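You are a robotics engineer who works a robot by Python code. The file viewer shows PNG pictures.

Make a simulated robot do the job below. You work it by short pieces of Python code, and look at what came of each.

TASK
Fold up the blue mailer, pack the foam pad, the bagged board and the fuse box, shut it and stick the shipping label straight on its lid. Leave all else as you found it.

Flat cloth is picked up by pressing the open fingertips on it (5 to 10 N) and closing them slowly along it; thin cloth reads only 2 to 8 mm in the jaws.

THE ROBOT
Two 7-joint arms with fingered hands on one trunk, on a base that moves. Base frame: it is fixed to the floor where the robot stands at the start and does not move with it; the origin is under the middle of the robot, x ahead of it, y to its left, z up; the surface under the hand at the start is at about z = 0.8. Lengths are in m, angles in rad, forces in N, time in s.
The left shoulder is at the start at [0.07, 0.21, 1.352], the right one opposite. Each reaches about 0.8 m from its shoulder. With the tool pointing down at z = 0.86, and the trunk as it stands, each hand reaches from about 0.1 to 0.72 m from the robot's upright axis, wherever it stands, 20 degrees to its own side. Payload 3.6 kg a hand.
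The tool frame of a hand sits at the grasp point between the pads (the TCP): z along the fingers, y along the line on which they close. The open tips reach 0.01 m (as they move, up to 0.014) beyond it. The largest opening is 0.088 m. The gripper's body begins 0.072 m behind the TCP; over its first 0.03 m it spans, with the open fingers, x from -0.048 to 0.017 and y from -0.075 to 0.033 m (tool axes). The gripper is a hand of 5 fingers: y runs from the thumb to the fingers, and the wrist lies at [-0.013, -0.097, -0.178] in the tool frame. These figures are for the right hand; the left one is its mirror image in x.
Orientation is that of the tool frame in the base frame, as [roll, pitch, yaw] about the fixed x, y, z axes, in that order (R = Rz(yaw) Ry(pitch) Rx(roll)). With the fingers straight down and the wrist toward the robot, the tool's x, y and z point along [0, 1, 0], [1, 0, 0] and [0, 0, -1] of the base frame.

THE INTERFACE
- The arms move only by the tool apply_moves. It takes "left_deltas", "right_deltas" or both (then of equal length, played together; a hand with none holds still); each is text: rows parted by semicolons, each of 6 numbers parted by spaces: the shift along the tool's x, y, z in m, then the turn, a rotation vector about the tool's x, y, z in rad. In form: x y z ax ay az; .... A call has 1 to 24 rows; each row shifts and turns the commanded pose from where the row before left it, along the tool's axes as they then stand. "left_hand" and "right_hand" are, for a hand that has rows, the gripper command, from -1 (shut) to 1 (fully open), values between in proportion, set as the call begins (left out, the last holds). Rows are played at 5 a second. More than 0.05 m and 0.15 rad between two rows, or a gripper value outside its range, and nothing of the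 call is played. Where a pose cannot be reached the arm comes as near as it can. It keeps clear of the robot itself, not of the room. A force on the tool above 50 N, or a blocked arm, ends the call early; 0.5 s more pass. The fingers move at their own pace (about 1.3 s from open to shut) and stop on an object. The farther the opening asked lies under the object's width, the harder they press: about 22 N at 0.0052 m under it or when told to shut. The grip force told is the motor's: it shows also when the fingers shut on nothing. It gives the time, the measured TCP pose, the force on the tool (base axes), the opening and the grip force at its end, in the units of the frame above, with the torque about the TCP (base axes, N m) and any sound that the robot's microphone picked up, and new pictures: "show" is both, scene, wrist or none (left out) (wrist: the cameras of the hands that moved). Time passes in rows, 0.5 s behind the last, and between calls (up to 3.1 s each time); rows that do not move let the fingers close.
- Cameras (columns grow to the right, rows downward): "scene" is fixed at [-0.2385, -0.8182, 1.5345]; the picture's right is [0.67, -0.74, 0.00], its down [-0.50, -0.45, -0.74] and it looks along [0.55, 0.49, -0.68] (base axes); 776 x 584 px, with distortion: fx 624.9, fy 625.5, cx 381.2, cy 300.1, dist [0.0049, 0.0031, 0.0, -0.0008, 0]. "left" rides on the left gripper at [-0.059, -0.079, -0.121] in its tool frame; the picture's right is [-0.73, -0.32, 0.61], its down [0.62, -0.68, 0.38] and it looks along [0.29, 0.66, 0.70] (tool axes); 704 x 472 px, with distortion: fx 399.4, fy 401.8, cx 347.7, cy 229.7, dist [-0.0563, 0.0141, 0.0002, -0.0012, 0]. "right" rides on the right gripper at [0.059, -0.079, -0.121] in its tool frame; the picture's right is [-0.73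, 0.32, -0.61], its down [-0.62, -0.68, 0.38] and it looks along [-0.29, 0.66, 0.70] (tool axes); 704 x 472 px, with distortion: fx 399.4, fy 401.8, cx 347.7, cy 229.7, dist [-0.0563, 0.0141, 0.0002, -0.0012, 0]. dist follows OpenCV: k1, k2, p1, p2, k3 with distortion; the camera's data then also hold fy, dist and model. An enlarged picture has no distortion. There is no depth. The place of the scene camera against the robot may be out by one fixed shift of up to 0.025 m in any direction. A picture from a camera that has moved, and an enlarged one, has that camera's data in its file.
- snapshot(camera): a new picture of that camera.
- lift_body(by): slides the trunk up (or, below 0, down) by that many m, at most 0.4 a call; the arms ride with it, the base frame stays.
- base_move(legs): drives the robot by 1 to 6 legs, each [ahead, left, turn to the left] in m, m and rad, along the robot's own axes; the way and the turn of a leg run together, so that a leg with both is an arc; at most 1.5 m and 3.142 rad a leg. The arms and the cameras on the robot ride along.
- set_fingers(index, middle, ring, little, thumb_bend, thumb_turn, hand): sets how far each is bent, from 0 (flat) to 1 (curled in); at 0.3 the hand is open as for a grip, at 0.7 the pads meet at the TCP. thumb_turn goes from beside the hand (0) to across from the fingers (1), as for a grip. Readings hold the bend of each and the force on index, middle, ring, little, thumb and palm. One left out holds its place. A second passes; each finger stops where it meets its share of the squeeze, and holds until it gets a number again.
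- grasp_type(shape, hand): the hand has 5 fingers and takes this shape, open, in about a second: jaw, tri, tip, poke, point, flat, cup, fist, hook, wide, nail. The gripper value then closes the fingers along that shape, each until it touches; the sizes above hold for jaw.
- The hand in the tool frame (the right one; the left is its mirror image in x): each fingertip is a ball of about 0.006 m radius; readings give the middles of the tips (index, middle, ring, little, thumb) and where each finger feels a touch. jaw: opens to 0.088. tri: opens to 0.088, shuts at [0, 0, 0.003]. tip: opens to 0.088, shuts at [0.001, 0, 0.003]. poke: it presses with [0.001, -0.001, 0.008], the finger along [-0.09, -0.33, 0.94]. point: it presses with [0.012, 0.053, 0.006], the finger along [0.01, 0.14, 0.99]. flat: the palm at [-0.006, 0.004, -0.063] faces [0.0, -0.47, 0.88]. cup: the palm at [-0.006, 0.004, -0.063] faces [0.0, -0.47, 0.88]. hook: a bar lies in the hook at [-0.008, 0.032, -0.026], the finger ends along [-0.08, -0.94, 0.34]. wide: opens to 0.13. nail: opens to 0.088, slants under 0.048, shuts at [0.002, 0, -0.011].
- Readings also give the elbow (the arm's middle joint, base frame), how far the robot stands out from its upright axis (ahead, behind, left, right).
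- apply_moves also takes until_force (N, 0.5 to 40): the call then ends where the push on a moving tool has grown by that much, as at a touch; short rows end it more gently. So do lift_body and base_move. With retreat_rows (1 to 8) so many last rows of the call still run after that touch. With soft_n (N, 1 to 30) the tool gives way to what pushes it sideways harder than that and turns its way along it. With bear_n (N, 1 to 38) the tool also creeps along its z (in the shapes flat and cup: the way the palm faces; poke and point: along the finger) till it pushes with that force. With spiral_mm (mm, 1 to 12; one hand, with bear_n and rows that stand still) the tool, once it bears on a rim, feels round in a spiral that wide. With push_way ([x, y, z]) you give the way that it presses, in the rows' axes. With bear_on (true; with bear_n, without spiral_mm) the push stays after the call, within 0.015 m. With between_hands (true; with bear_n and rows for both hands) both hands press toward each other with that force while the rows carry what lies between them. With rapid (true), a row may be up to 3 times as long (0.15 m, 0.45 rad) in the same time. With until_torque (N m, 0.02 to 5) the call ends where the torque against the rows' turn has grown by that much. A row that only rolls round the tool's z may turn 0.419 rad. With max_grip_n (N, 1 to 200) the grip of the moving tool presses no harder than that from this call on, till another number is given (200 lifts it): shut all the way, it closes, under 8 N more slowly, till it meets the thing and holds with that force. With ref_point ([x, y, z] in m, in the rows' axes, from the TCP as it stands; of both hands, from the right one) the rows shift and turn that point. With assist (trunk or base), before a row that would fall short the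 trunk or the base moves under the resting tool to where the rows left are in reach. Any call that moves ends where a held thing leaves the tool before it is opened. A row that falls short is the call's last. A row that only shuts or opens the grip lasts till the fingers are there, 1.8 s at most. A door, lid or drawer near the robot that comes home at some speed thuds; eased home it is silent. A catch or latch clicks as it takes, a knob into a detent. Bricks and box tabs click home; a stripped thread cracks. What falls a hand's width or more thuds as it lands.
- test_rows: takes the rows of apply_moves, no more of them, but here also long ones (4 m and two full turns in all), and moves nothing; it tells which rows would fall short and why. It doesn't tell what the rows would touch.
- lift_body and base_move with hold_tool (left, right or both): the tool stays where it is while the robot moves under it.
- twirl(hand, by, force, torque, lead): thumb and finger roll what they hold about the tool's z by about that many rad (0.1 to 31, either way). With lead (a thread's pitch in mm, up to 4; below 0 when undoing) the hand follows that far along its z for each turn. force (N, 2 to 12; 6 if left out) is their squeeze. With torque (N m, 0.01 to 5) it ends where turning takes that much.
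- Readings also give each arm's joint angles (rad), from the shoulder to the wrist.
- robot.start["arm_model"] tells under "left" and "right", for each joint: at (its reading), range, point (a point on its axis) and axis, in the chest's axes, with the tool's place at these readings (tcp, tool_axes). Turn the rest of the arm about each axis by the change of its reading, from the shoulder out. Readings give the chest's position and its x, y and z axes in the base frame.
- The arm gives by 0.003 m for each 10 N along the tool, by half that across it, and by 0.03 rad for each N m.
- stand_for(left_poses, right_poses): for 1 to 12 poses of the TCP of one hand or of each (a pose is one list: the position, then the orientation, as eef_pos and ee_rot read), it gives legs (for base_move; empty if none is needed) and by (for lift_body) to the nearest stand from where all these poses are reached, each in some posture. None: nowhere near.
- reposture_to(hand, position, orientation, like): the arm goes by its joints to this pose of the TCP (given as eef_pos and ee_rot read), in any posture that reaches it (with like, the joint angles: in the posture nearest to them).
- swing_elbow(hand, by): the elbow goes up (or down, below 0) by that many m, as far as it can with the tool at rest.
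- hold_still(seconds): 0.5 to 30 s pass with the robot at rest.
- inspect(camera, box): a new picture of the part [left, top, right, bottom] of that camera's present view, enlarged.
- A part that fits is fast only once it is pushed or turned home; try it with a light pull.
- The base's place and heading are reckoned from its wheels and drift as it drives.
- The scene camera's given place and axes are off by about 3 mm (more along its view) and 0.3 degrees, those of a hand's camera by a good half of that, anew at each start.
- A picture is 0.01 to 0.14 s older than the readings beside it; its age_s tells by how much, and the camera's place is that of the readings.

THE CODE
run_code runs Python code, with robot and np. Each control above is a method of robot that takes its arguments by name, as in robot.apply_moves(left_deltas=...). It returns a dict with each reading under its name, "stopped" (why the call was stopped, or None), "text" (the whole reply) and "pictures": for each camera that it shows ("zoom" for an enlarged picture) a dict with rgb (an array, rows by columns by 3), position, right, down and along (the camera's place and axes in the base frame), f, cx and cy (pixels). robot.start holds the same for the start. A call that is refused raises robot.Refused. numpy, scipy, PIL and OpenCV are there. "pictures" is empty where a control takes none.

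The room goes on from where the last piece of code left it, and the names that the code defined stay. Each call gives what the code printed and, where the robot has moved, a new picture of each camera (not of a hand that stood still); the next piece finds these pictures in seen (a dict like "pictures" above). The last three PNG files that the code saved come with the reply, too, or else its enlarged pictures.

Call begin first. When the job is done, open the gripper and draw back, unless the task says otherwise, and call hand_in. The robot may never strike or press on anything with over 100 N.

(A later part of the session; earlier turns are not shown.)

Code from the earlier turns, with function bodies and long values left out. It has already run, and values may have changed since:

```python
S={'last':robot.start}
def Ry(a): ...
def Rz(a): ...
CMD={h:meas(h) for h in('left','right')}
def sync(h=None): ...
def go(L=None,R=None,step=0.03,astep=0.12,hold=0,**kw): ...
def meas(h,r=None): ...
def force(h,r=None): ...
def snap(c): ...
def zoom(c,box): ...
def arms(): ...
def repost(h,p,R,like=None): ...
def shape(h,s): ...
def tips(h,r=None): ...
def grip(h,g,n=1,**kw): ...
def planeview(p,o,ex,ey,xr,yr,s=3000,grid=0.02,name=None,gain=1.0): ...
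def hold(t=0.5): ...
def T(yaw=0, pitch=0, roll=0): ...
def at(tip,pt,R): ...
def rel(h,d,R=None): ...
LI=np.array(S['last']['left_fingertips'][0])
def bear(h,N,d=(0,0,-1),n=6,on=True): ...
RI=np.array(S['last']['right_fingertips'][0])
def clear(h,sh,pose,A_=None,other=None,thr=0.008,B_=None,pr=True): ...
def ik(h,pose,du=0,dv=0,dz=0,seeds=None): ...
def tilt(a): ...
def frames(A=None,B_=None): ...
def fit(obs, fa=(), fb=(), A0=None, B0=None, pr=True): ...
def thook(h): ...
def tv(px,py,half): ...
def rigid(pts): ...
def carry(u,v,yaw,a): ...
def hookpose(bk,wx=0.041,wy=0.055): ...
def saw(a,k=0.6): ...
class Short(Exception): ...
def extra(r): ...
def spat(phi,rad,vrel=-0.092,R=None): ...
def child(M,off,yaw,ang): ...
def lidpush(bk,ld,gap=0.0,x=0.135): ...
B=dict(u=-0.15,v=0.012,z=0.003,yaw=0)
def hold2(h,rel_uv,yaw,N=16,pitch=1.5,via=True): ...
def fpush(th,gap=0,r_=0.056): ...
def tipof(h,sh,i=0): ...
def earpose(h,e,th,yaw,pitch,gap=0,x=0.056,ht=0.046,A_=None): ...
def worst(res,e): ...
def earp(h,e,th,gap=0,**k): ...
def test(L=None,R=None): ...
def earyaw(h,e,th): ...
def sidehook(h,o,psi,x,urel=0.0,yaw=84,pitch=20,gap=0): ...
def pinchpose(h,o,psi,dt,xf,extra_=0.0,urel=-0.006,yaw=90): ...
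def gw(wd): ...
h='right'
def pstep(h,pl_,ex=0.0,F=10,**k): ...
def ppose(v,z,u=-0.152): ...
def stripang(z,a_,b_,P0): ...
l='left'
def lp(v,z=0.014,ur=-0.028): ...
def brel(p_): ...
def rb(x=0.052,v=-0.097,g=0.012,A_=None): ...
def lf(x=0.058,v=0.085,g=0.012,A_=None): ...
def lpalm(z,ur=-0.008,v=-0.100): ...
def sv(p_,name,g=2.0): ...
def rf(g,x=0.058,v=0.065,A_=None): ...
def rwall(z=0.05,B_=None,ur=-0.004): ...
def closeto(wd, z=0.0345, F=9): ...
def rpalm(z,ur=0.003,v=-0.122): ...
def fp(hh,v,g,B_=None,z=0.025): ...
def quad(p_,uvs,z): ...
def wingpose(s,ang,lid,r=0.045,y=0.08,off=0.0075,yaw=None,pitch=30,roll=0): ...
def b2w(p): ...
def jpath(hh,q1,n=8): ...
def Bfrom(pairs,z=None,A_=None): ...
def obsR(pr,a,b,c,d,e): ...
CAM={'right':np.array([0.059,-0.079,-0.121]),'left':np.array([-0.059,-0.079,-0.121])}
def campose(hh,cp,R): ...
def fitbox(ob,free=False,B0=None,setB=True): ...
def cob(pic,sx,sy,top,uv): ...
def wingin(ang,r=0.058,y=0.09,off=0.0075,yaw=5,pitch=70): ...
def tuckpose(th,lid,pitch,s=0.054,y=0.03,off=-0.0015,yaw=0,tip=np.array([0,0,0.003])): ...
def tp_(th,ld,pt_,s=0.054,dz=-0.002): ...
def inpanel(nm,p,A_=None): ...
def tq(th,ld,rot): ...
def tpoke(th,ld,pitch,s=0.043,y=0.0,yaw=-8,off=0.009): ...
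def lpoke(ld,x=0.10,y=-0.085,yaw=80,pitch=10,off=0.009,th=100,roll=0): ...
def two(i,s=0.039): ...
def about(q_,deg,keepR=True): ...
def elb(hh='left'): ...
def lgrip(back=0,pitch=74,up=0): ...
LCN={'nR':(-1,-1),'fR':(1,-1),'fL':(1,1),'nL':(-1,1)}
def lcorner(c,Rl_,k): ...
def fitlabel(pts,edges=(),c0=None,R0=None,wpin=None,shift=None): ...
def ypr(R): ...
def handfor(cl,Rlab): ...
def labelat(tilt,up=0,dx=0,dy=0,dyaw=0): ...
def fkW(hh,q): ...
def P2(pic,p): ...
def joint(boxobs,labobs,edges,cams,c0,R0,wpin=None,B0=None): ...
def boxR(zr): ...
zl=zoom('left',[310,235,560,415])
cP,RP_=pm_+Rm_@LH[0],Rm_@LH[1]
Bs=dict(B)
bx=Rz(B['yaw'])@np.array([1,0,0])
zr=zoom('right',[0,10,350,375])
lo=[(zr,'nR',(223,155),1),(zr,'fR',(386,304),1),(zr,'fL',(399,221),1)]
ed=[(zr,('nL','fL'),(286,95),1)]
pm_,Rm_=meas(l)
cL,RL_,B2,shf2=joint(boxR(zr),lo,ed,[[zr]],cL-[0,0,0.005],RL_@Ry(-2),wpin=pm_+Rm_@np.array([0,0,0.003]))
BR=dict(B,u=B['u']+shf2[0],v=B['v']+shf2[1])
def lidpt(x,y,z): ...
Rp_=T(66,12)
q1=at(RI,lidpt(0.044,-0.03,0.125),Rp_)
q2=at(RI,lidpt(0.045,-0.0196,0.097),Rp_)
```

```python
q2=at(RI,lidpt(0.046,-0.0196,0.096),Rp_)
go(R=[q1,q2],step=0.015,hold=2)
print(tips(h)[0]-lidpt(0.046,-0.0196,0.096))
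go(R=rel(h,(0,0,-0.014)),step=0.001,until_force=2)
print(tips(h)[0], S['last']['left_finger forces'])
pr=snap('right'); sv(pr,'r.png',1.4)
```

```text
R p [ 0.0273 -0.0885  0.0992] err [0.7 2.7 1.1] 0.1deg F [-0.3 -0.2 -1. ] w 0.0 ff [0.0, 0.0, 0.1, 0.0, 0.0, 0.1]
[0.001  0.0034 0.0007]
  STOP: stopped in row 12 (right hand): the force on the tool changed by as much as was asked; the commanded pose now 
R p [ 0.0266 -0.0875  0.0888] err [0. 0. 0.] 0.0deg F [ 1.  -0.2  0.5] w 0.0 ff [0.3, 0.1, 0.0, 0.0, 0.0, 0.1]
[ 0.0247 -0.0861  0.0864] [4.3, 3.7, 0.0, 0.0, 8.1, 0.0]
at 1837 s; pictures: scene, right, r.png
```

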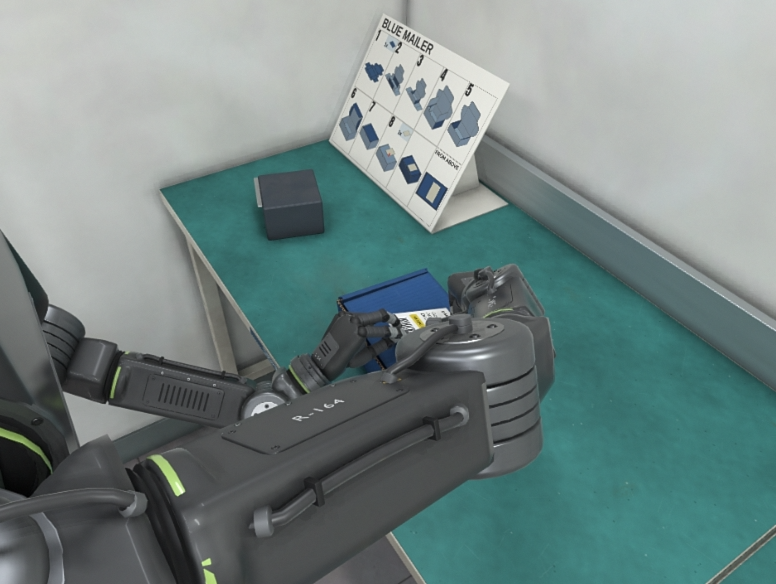

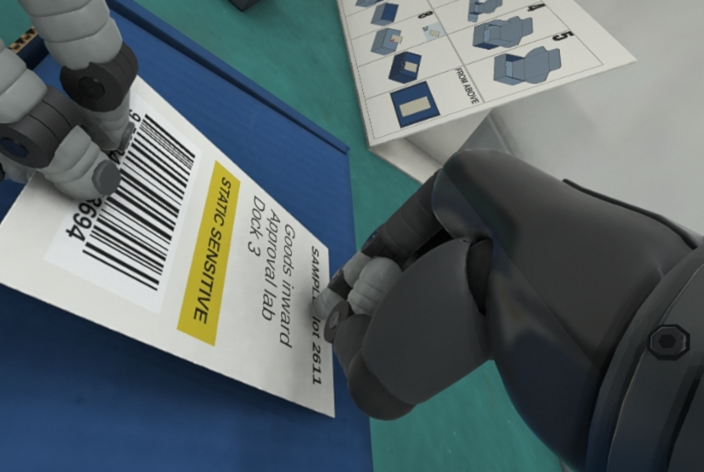

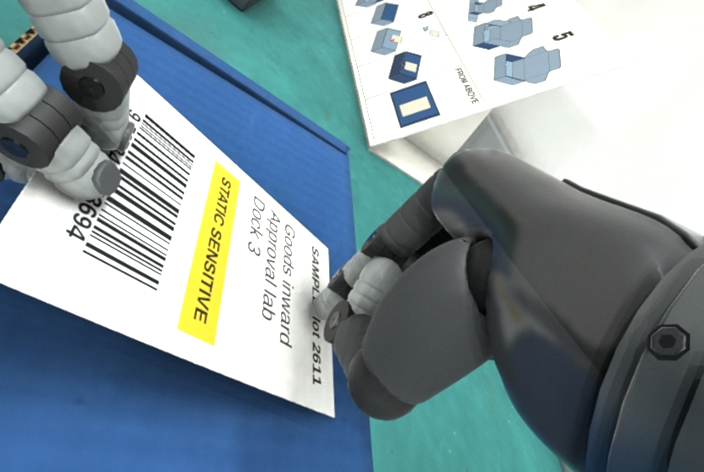

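```python
bear(h,3)
pr=snap('right'); sv(pr,'r0.png',1.3)
S['holding']=False
grip(l,gw(0.010),3)
print(S['last']['right_finger forces'], tips(l)[[0,1,4]])
pr=snap('right'); sv(pr,'r.png',1.3)
```

```text
R p [ 0.025  -0.089   0.0894] err [-1.7 -1.5  0.6] 0.0deg F [1.3 0.3 3. ] w 0.0 ff [3.2, 0.0, 0.0, 0.0, 0.0, 0.1]
L p [-0.0706 -0.081   0.1112] err [0.1 0.9 0.7] 0.3deg F [-1.   0.5  0.1] w 0.0107 ff [0.1, 0.0, 0.0, 0.0, 0.3, 0.0]
[2.8, 0.1, 0.0, 0.0, 0.0, 0.0] [[-0.066  -0.0882  0.1225]
 [-0.0653 -0.0729  0.1208]
 [-0.0707 -0.0819  0.0978]]
at 1841 s; pictures: scene, left, r0.png, r.png
```

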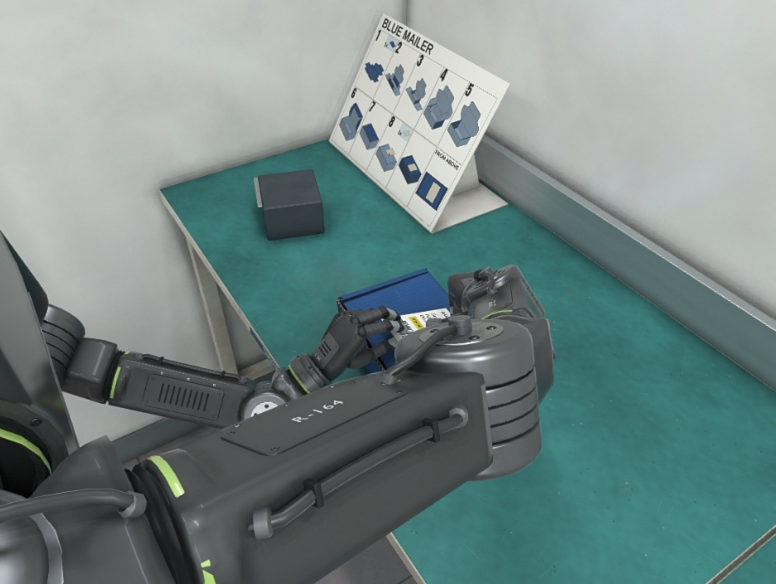

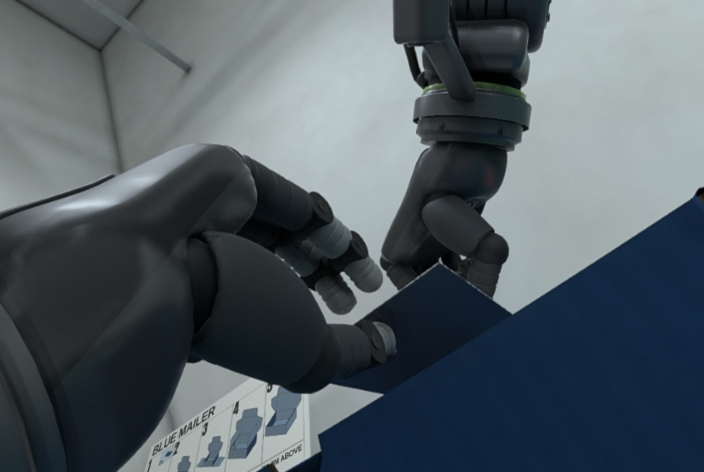

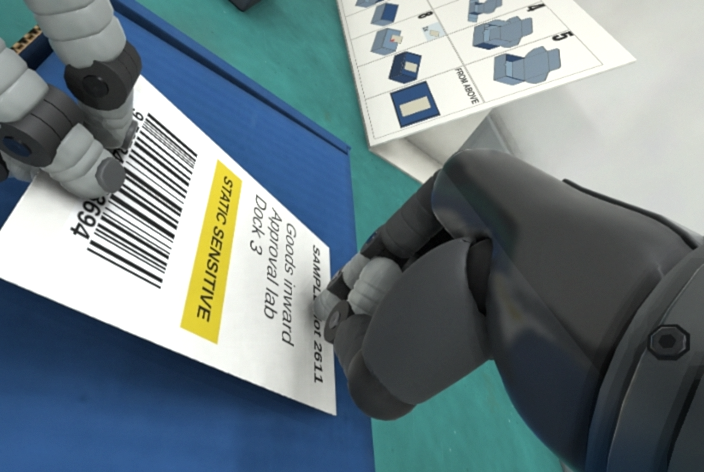

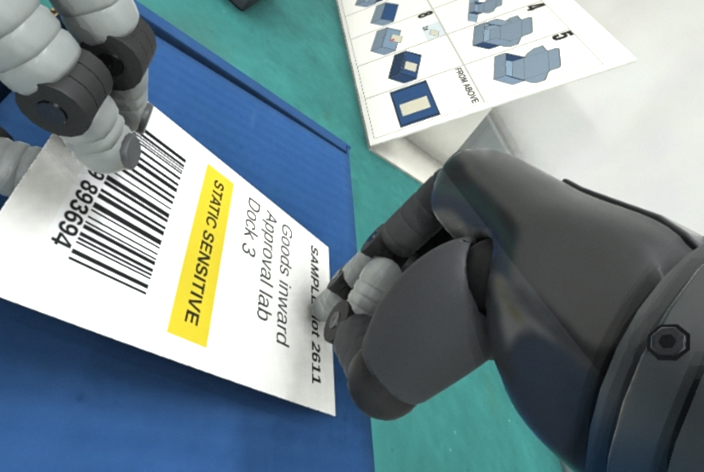

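```python
go(L=rel(l,-0.026*bx),step=0.0015,hold=2)
print(S['last']['right_finger forces'],S['last']['left_finger forces'])
pr=snap('right'); sv(pr,'r.png',1.2)
```

```text
L p [-0.0969 -0.08    0.1098] err [-0.3 -0.5 -0.7] 0.3deg F [ 1.5 -0.1 -0.6] w 0.0106 ff [0.1, 0.0, 0.1, 0.0, 0.0, 0.0]
[2.6, 0.0, 0.1, 0.0, 0.1, 0.0] [0.1, 0.0, 0.1, 0.0, 0.0, 0.0]
at 1845 s; pictures: scene, right, left, r.png
```

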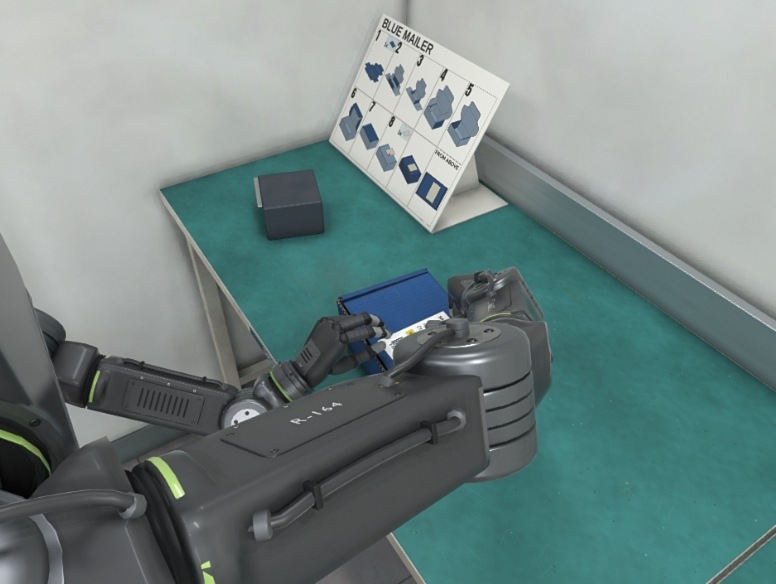

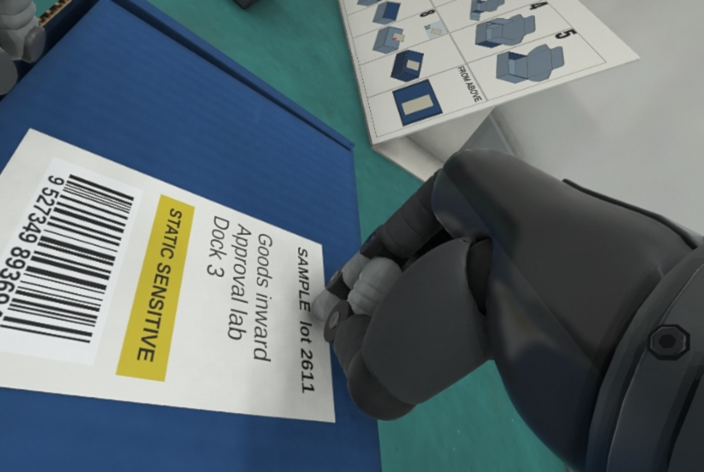

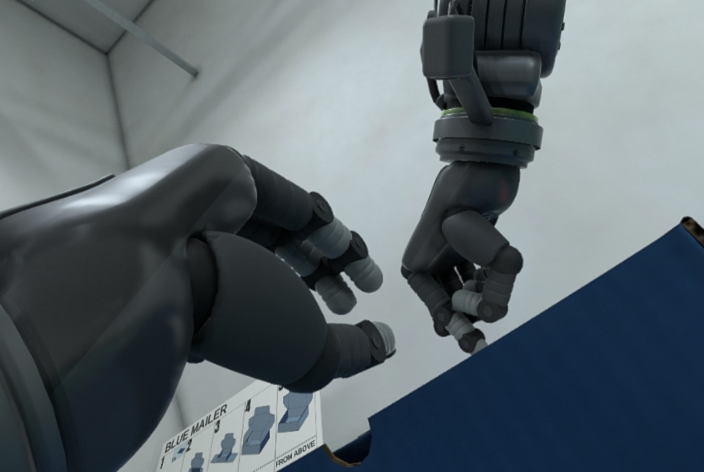

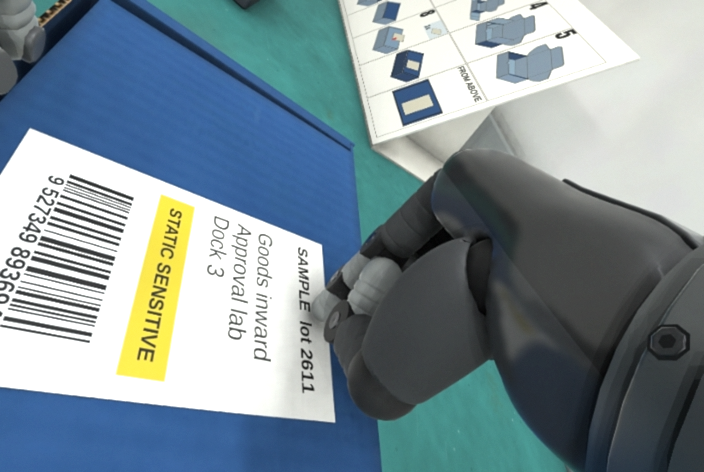

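```python
go(L=[(CMD[l][0]+np.array([-0.03,0,0.015]),CMD[l][1]),(np.array([-0.15,0.02,0.19]),T(-15,55))],step=0.015)
sync()
go(R=rel(h,(0,0,0.02)),step=0.004)
go(R=(np.array([0.045,-0.16,0.19]),T(62,0)),step=0.02,hold=3)
pr=snap('right'); zr=zoom('right',[0,60,350,430]); sv(zr,'b.png',1.4)
```

```text
L p [-0.1497  0.0214  0.1909] err [0.3 1.4 0.9] 0.6deg F [ 0.3 -0.4 -0.2] w 0.0106 ff [0.1, 0.0, 0.0, 0.0, 0.0, 0.1]
R p [ 0.0264 -0.0888  0.1047] err [ 0.8  0.1 -0.9] 0.1deg F [ 0.4  0.6 -0.2] w 0.0 ff [0.1, 0.1, 0.0, 0.0, 0.0, 0.1]
R p [ 0.0447 -0.1592  0.189 ] err [-0.3  0.8 -1. ] 0.1deg F [0.5 0.2 0. ] w 0.0 ff [0.1, 0.0, 0.0, 0.0, 0.1, 0.1]
at 1851 s; pictures: scene, right, left, b.png
```

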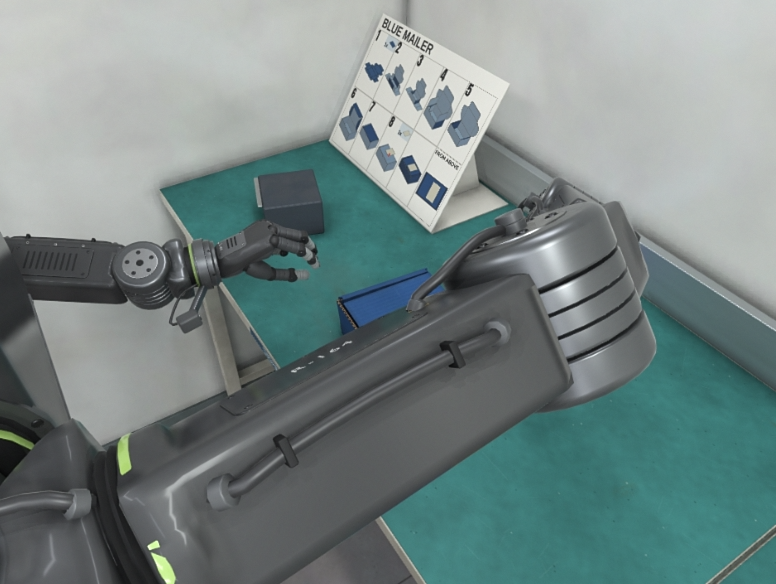

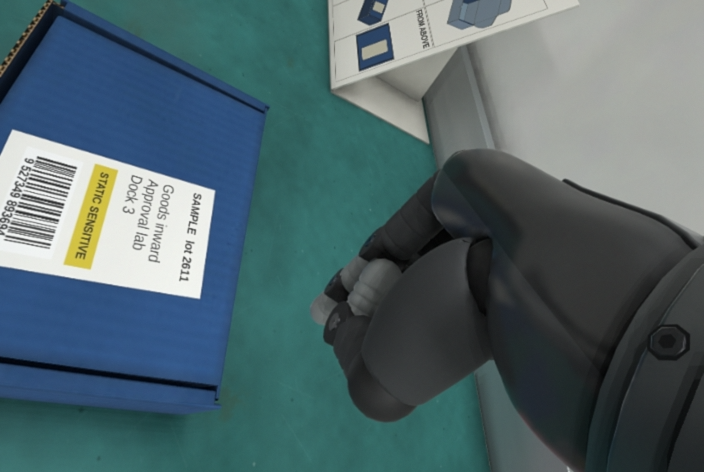

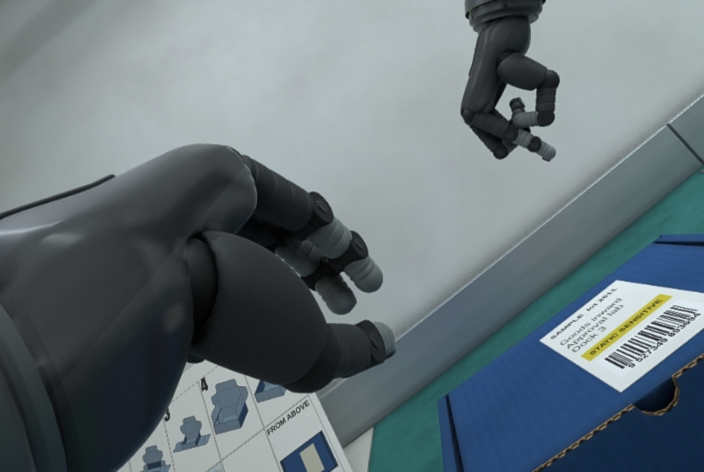

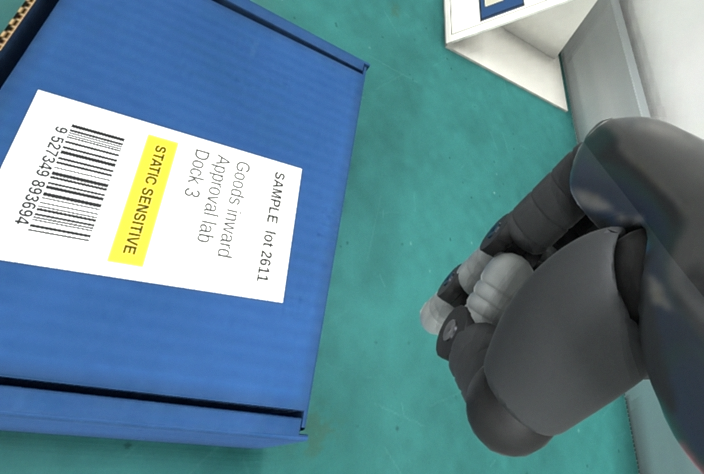

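```python
go(R=(np.array([-0.01,-0.15,0.20]),T(62,-3)),step=0.02,hold=3)
pr=snap('right'); zr=zoom('right',[0,20,380,450]); sv(zr,'b.png',1.4)
o_=lidpt(0,0,0.0768); ex=Rz(BR['yaw'])@np.array([0,-1,0]); ey=Rz(BR['yaw'])@np.array([1,0,0])
planeview(zr,o_,ex,ey,(-0.13,0.13),(-0.1,0.1),s=3500,grid=0.02,name='p.png',gain=1.3);
```

```text
R p [-0.0098 -0.1501  0.1979] err [ 0.2 -0.1 -2.1] 0.3deg F [ 0.7 -0.2  0. ] w 0.0 ff [0.0, 0.0, 0.0, 0.0, 0.0, 0.0]
at 1852 s; pictures: scene, right, b.png, p.png
```

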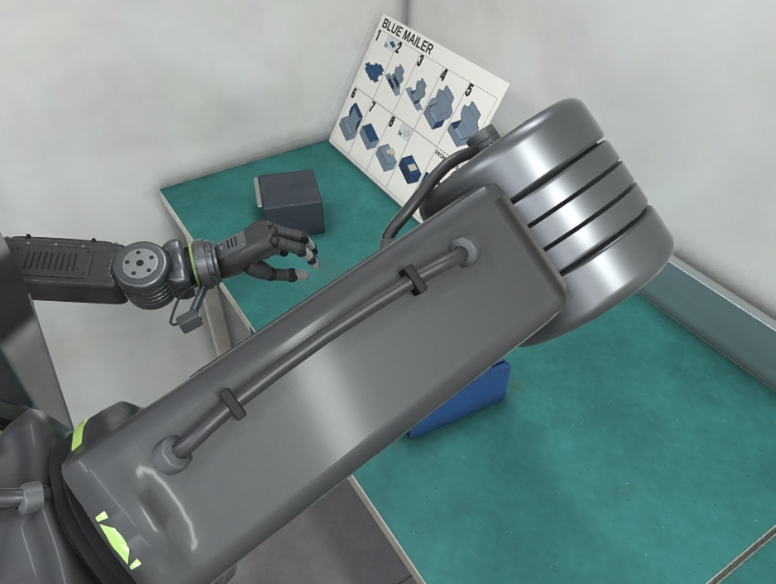

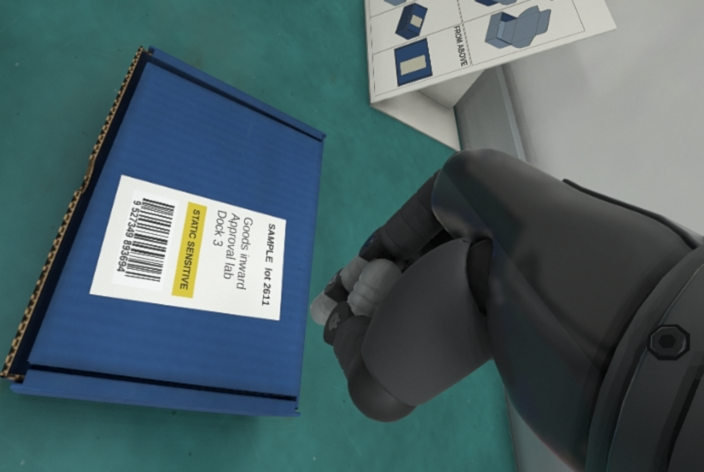

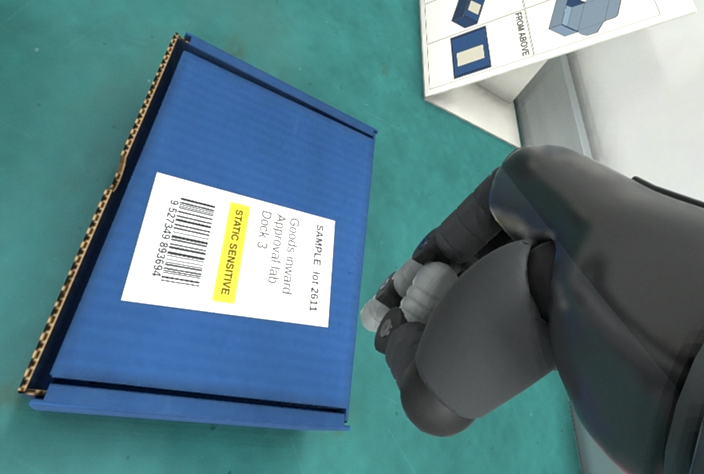

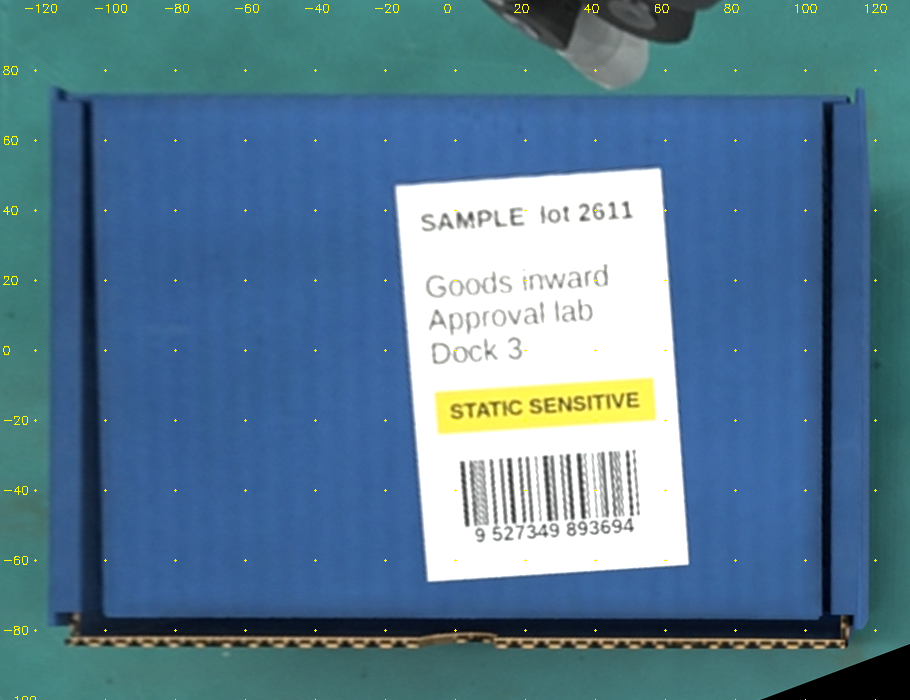

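```python
BR['u']+=-0.0022*np.cos(np.radians(BR['yaw'])); BR['v']+=-0.001
shape(l,'poke'); hold(0.6)
Rp_=T(62,10)
qh=at(RI,lidpt(0.05,-0.086,0.095),Rp_)
Rl_=T(-12,25)
qd=at(LI,lidpt(-0.048,-0.0275,0.095),Rl_)
clear(l,'poke',qd,other=(h,'poke',qh),thr=0.025); print(qd[0]+qd[1]@CAM['left'],qh[0]+qh[1]@CAM['right'])
test(L=[(qd[0]+[-0.02,0.03,0.05],Rl_),qd],R=[(qh[0]+[0,0,0.04],Rp_),qh])
```

```text
left poke | lid/index3:13 tuck/index3:24
[-0.2039 -0.1203  0.1737] [-0.0763 -0.2184  0.2026]
  TEST: left hand would fall short: row 1, 2 (row 1: joint 5 at its end (1 is at the shoulder); short by 0.014 m and 0.07 rad; another posture of the arm reaches the last pose; with assist the robot looks for a place from which the rows are in reach) | left fingertips at the last pose, as now bent (base frame): [[0.212, -0.449, 0.895], [0.198, -0.431, 0.931], [0.199, -0.416, 0.936], [0.201, -0.405, 0.941]
at 1855 s; pictures: scene, left
```

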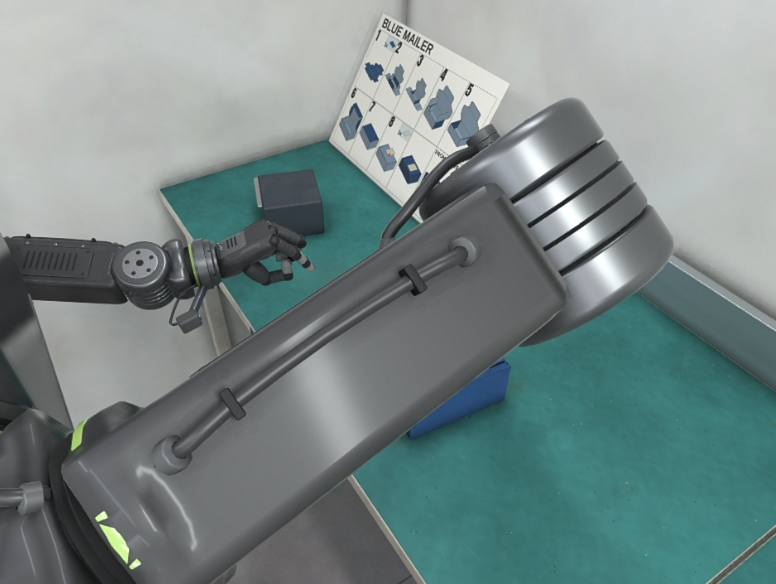

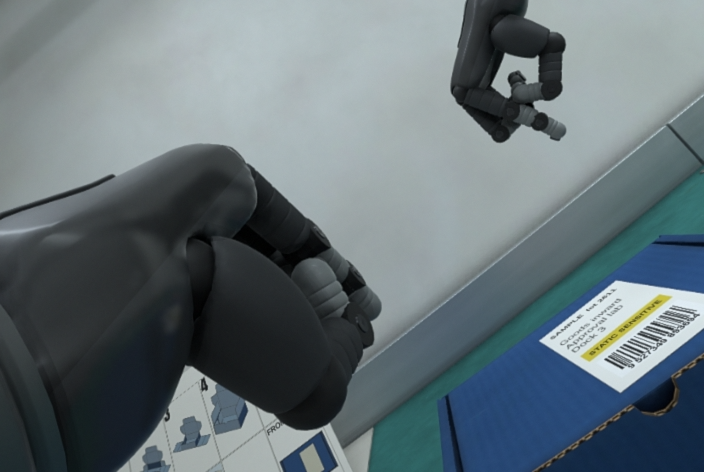

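```python
q_=(np.array([-0.13,0.03,0.19]),Rl_)
e_,qq,el=ik(l,q_,seeds=[[-0.2,0.4,-0.5,2.1,-0.4,-0.8,0.6]]); print(e_,qq,el); jpath(l,qq,5)
try:
    repost(l,q_[0],q_[1],like=[float(x_) for x_ in qq]); arms()
except robot.Refused as e: print(e)
test(L=[(qd[0]+[-0.02,0.03,0.05],Rl_),qd],R=[(qh[0]+[0,0,0.04],Rp_),qh])
```

```text
0.0 [-0.12  1.11 -0.33  2.37  0.13 -0.8   0.96] [-0.5   0.28  0.32]
0.0 tcp [-0.15   0.024  0.191] wrist [-0.341  0.088  0.214] elbow [-0.596  0.223  0.264]
0.25 tcp [-0.165 -0.042  0.207] wrist [-0.321  0.084  0.238] elbow [-0.568  0.238  0.271]
0.5 tcp [-0.179 -0.059  0.187] wrist [-0.306  0.08   0.262] elbow [-0.542  0.252  0.282]
0.75 tcp [-0.167 -0.029  0.17 ] wrist [-0.295  0.077  0.286] elbow [-0.519  0.265  0.298]
1.0 tcp [-0.13   0.029  0.19 ] wrist [-0.287  0.076  0.31 ] elbow [-0.5    0.276  0.316]
L p [-0.1288  0.031   0.1897] err [ 1.2  1.  -0.3] 0.3deg F [ 0.2 -1.1  0.4] w 0.0 ff [0.1, 0.1, 0.0, 0.1, 0.0, 0.0]
left q [-0.152, 1.103, -0.298, 2.361, 0.136, -0.782, 0.939] elbowW [-0.5046  0.2719  0.3199]
right q [1.897, 0.033, -2.433, 1.316, -0.618, 0.342, 2.719] elbowW [-0.2082 -0.4055  0.5461]
chestW [-0.5765 -0.2079  0.4679] base [-0.3131, -0.4288, -0.264]
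  TEST: every row is in reach | left fingertips at the last pose, as now bent (base frame): [[0.21, -0.448, 0.895], [0.197, -0.43, 0.932], [0.198, -0.416, 0.937], [0.2, -0.404, 0.942], [0.193, -0.442, 0.927]] | right fingertips at the last pose, as now bent (base frame): [[0.279, -0.538, 0.893], [0.281, -0.552, 0.934], [0.288, -0.564, 0.94], [0.293, -0.572, 0.945], [0.272, -0.542, 0.928]]
at 1857 s; pictures: scene, left
```

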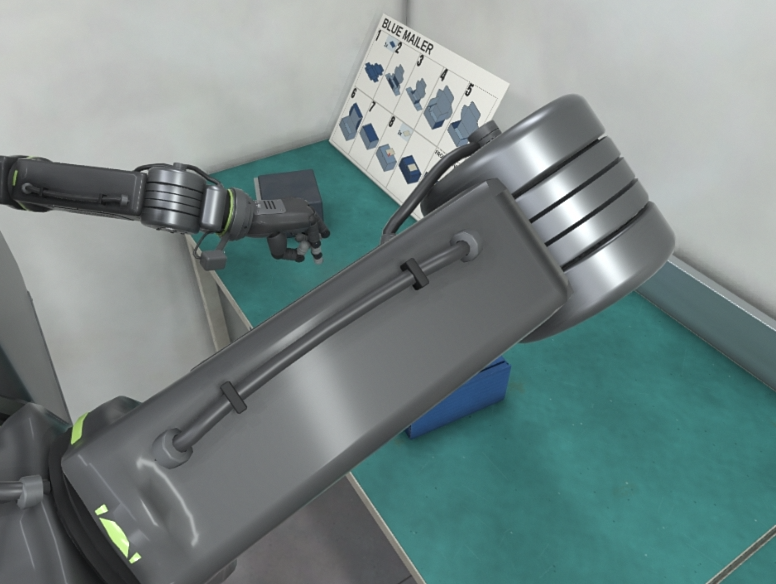

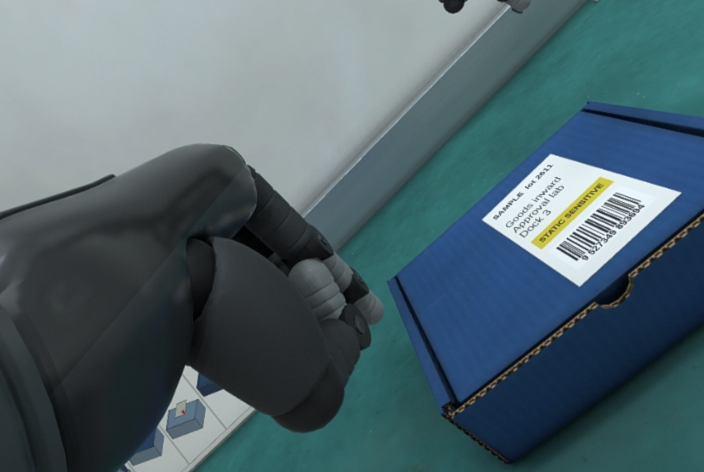

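```python
go(L=[(qd[0]+[-0.02,0.03,0.05],Rl_),qd],R=[(qh[0]+[0,0,0.04],Rp_),qh],step=0.02,hold=1)
go(R=rel(h,(0,0,-0.016)),step=0.002,until_force=2.5)
bear(h,5)
go(L=rel(l,(0,0,-0.009)),step=0.003)
for i in range(14):
    go(L=rel(l,(0,0,-0.0006)),quiet=True)
    f_=S['last']['left_finger forces'][0]; print(round(tips(l)[0][2],4),f_,end=' | ')
    if f_>0.35: break
def top(name='p.png'):
    z_=zoom('right',[0,20,400,472]); planeview(z_,lidpt(0,0,0.0768),ex,ey,(-0.13,0.13),(-0.1,0.1),s=3500,grid=0.02,name=name,gain=1.3); return z_
zr0=top()
```

```text
L p [-0.0711 -0.0877  0.0974] err [ 0.4  0.4 -0. ] 0.3deg F [ 0.3 -0.   0.5] w 0.0 ff [0.1, 0.0, 0.0, 0.0, 0.0, 0.0]
R p [ 0.0219 -0.159   0.0958] err [-0.2 -0.2 -1.3] 0.3deg F [0.2 0.7 0.5] w 0.0 ff [0.1, 0.0, 0.0, 0.0, 0.0, 0.0]
  STOP: stopped in row 8 (right hand): the force on the tool changed by as much as was asked; the commanded pose now l
R p [ 0.0227 -0.1581  0.0843] err [0. 0. 0.] 0.0deg F [-0.6 -0.2  0.9] w 0.0 ff [0.8, 0.1, 0.1, 0.0, 0.1, 0.1]
R p [ 0.0225 -0.1587  0.0844] err [-0.2 -0.6  0.1] 0.0deg F [-0.3 -1.3  3.3] w 0.0 ff [4.6, 0.0, 0.0, 0.1, 0.1, 0.1]
L p [-0.072  -0.0866  0.0868] err [-0.4  1.5 -1.6] 0.4deg F [-0.1 -0.1  0.2] w 0.0 ff [0.0, 0.1, 0.1, 0.0, 0.0, 0.0]
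0.0847 0.1 | 0.085 0.1 | 0.0845 0.1 | 0.0853 0.0 | 0.0834 0.0 | 0.0818 0.1 | 0.0814 0.1 | 0.0814 0.0 | 0.0813 0.0 | 0.0808 0.1 | 0.0804 0.2 | 0.0803 1.1 |
at 1874 s; pictures: scene, right, left, p.png
```

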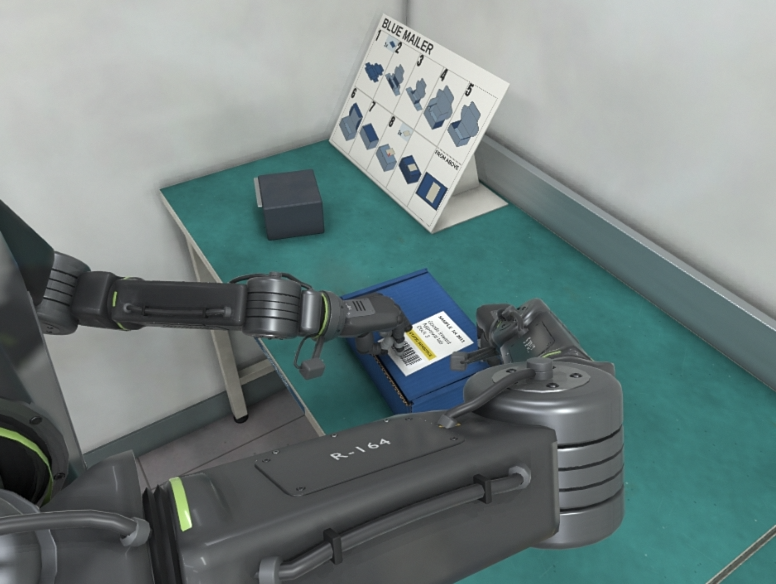

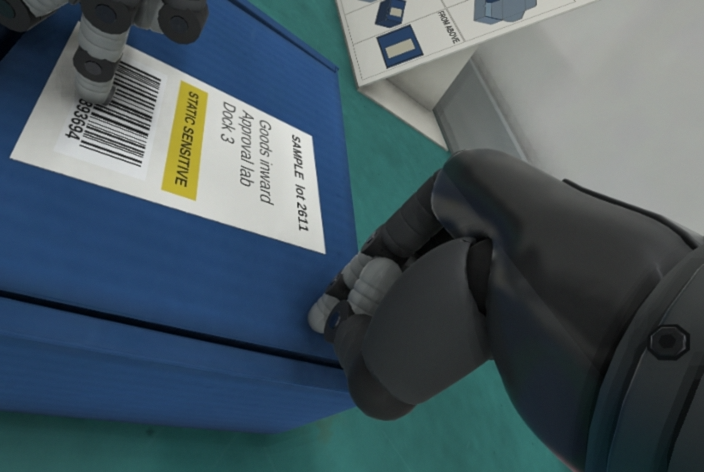

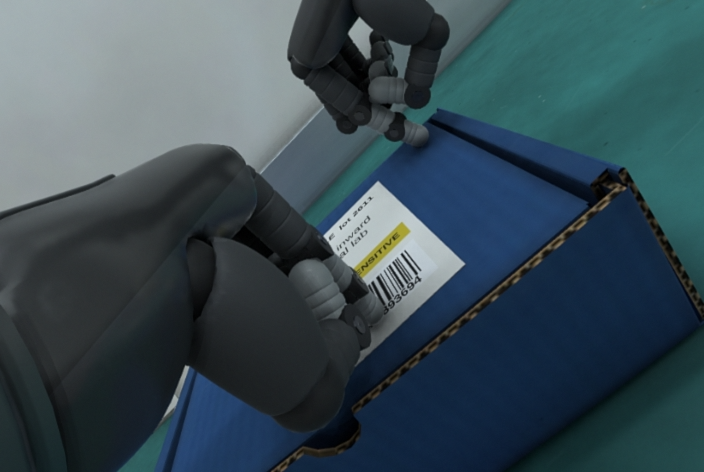

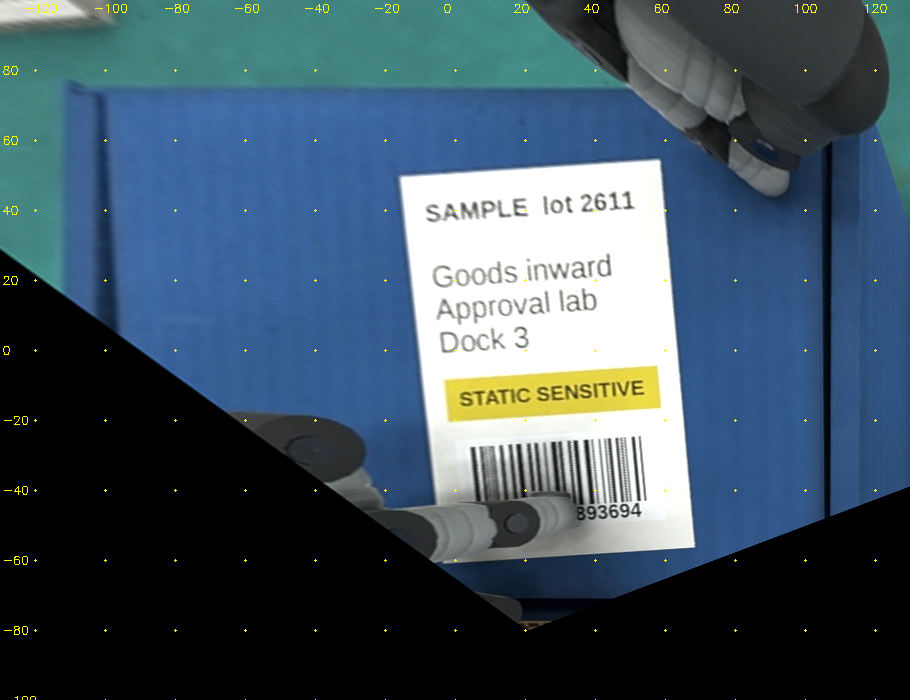

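```python
by=Rz(BR['yaw'])@np.array([0,1,0])
pr0=snap('right'); t0_=tips(l)[0]
for i in range(3):
    go(L=rel(l,0.0017*by+0.0009*bx),quiet=True); print(np.round((tips(l)[0]-t0_)*1000,1),S['last']['left_finger forces'][0],np.round(force(l),1))
pr=snap('right')
def whitecorners(p):
    g=p['rgb'][:300,:340].astype(int); m=(g.min(2)>140).astype(np.uint8); m[:110,325:]=0
    ys,xs=np.nonzero(m); i=np.argmin(xs-0.3*ys); j=np.argmax(xs+ys); return (xs[i],ys[i]),(xs[j],ys[j])
print(whitecorners(pr0),whitecorners(pr))
```

```text
[3.2 0.2 0.3] 1.0 [-0.5 -1.8  1.2]
[ 2.9  2.  -0.6] 2.4 [-0.6 -1.3  2.7]
[ 2.9  3.6 -0.3] 2.0 [-0.6 -0.8  1.6]
((np.int64(10), np.int64(157)), (np.int64(324), np.int64(253))) ((np.int64(10), np.int64(157)), (np.int64(324), np.int64(253)))
at 1876 s; pictures: scene, left
```

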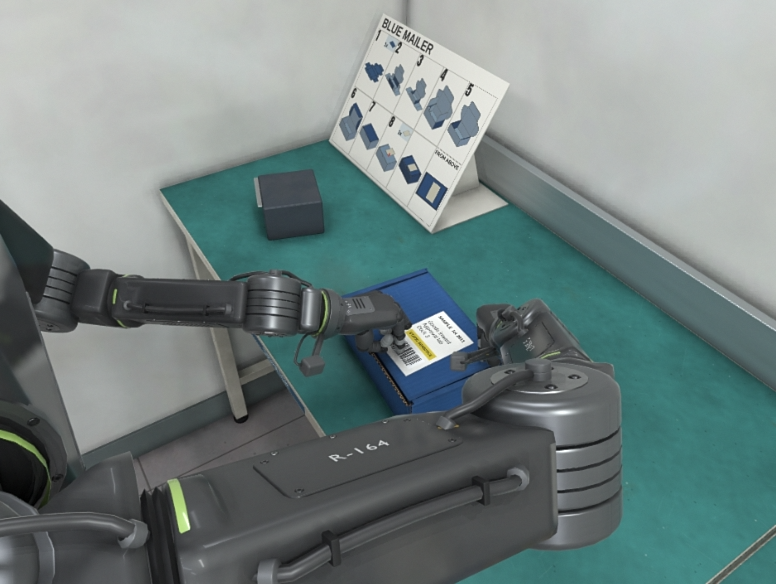

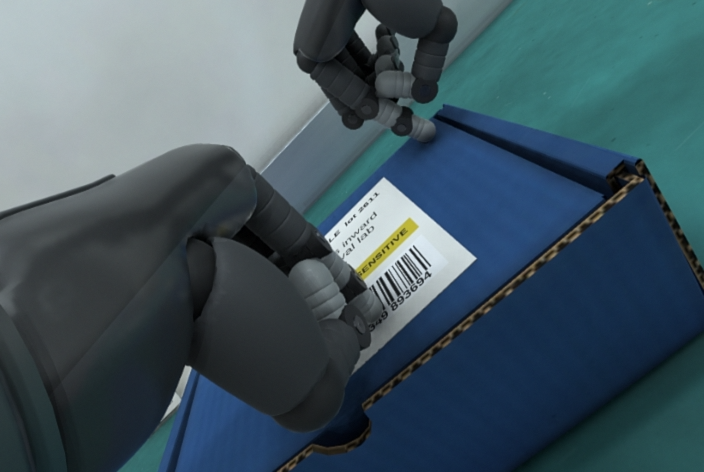

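```python
go(L=rel(l,(0,0,0.012)),step=0.004,quiet=True)
qe=at(LI,lidpt(-0.048,-0.076,0.092),Rl_)
clear(l,'poke',qe,other=(h,'poke',meas(h)),thr=0.02)
go(L=qe,step=0.012,hold=1)
go(L=rel(l,(0,0,-0.008)),step=0.003,quiet=True)
for i in range(14):
    go(L=rel(l,(0,0,-0.0006)),quiet=True)
    f_=S['last']['left_finger forces'][0]
    if f_>0.5: break
print(tips(l)[0],f_)
t0_=tips(l)[0]; pr0=snap('right')
for i in range(6):
    go(L=rel(l,0.0025*by),quiet=True); pr=snap('right')
    print(np.round((tips(l)[0]-t0_)*1000,1),S['last']['left_finger forces'][0],np.round(force(l),1),[tuple(int(a_) for a_ in c_) for c_ in whitecorners(pr)])
sv(pr0,'r0.png',1.2); sv(pr,'r.png',1.2)
```

```text
left poke | lid/index3:10
L p [-0.0761 -0.1358  0.0946] err [-0.   0.6  0.2] 0.3deg F [ 0.4  0.1 -0.6] w 0.0 ff [0.1, 0.0, 0.0, 0.0, 0.0, 0.0]
[-0.0762 -0.1386  0.0785] 1.8
[0.1 2.5 1.5] 1.1 [-0.7 -1.   0.6] [(113, 184), (324, 253)]
[-2.7  5.6  0.1] 1.6 [ 0.4 -1.   1.5] [(91, 141), (324, 252)]
[3.  7.1 0.2] 1.4 [-0.8 -0.9  0.8] [(110, 178), (324, 253)]
[ 1.8  8.7 -0.3] 1.9 [-0.5 -2.   2. ] [(113, 169), (324, 252)]
[ 3.  12.5 -0.3] 2.8 [-1.2 -1.   2.5] [(117, 189), (324, 252)]
[ 0.2 16.3  0.5] 3.7 [ 0.7 -0.3  4.4] [(93, 181), (324, 252)]
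at 1890 s; pictures: scene, left, r0.png, r.png
```

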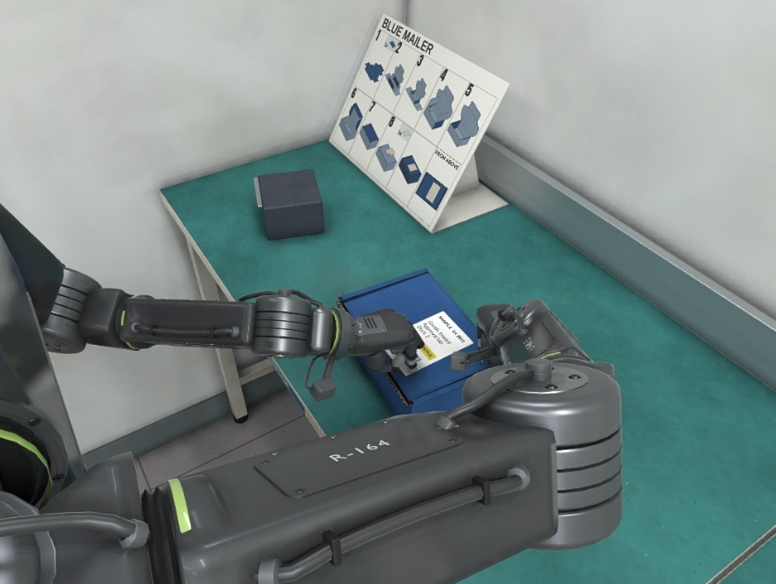

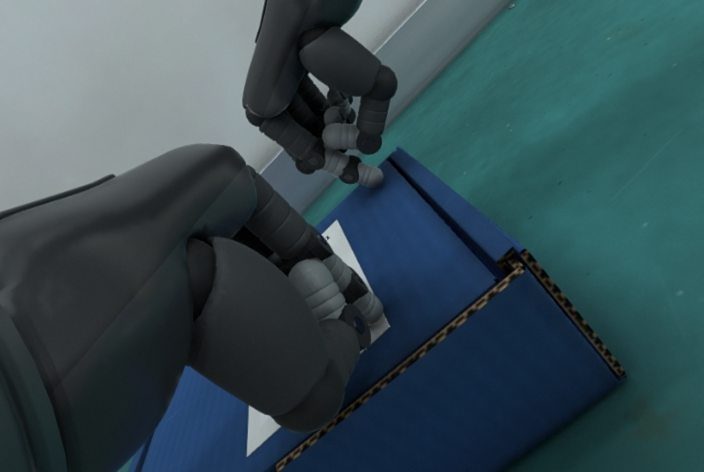

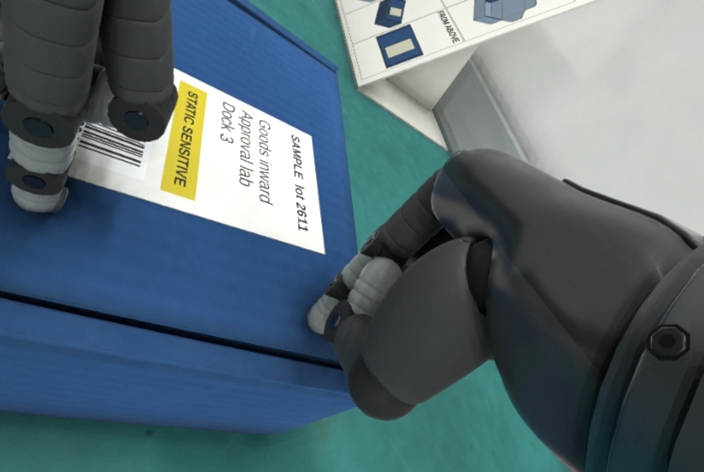

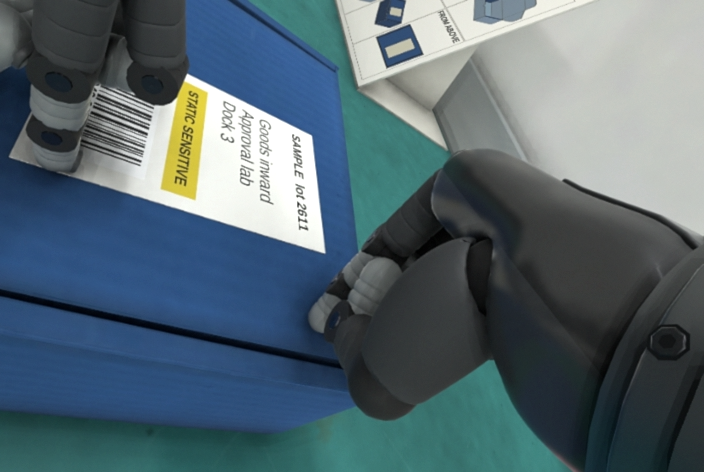

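```python
go(L=rel(l,(0,0,0.02)),step=0.005,quiet=True)
Rl2=T(-25,22)
qh2=at(LI,lidpt(0.0,0.08,0.095),Rl2)
go(L=[(qh2[0]+[-0.02,-0.05,0.02],Rl2),qh2],step=0.02)
go(L=rel(l,(0,0,-0.018)),step=0.002,until_force=2.5)
bear(l,6)
def labpt(x,y,z):
    d=Rz(4)@np.array([x,y,0]); return lidpt(-0.0048+d[0],-0.024+d[1],z)
go(R=rel(h,(0,0,0.012)),step=0.004,quiet=True); sync() if False else None
qs=at(RI,labpt(0.048,-0.029,0.093),Rp_)
for pt_ in [(0.048,0.029),(-0.048,0.029)]: clear(h,'poke',at(RI,labpt(*pt_,0.082),Rp_),other=(l,'poke',meas(l)),thr=0.03)
go(R=qs,step=0.01,hold=1)
go(R=rel(h,(0,0,-0.016)),step=0.002,until_force=3)
print(tips(h)[0]-labpt(0.048,-0.029,0.083))
```

```text
L p [-0.0139  0.0142  0.0969] err [-0.5 -0.1 -0.5] 0.5deg F [ 1.1 -0.3 -1. ] w 0.0 ff [0.0, 0.0, 0.0, 0.0, 0.0, 0.0]
  STOP: stopped in row 9 (left hand): the force on the tool changed by as much as was asked; the commanded pose now li
L p [-0.0142  0.0154  0.0827] err [0. 0. 0.] 0.0deg F [ 0.  -0.5  1. ] w 0.0 ff [0.8, 0.0, 0.0, 0.1, 0.0, 0.0]
L p [-0.0158  0.0144  0.0837] err [-1.6 -1.   1. ] 0.3deg F [-1.3  0.7  7.4] w 0.0 ff [6.8, 0.1, 0.0, 0.0, 0.0, 0.0]
right poke | lid/index3:-2 lid/index2:11 lid/thumb2:20 lid/thumb3:21 lid/middle2:26 lid/middle3:26 lid/middle1:30
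right poke | lid/index3:-1 tuck/index3:10 F/index3:13 lid/index2:13 tuck/index2:19 F/index2:20 lid/thumb2:22 lid/thumb3:22 F/thumb2:23 F/thumb3:23 tuck/thumb2:24 tuck/thumb3:24
R p [ 0.02   -0.1235  0.092 ] err [-0.6 -1.4 -3.1] 0.4deg F [ 0.1  0.  -0.1] w 0.0 ff [0.0, 0.0, 0.0, 0.1, 0.1, 0.0]
  STOP: stopped in row 6 (right hand): the force on the tool changed by as much as was asked; the commanded pose now l
R p [ 0.0206 -0.1209  0.0858] err [0. 0. 0.] 0.0deg F [-0.5 -0.4  1.9] w 0.0 ff [1.7, 0.0, 0.0, 0.0, 0.0, 0.0]
[0.0003 0.0012 0.0006]
at 1903 s; pictures: scene, right, left
```

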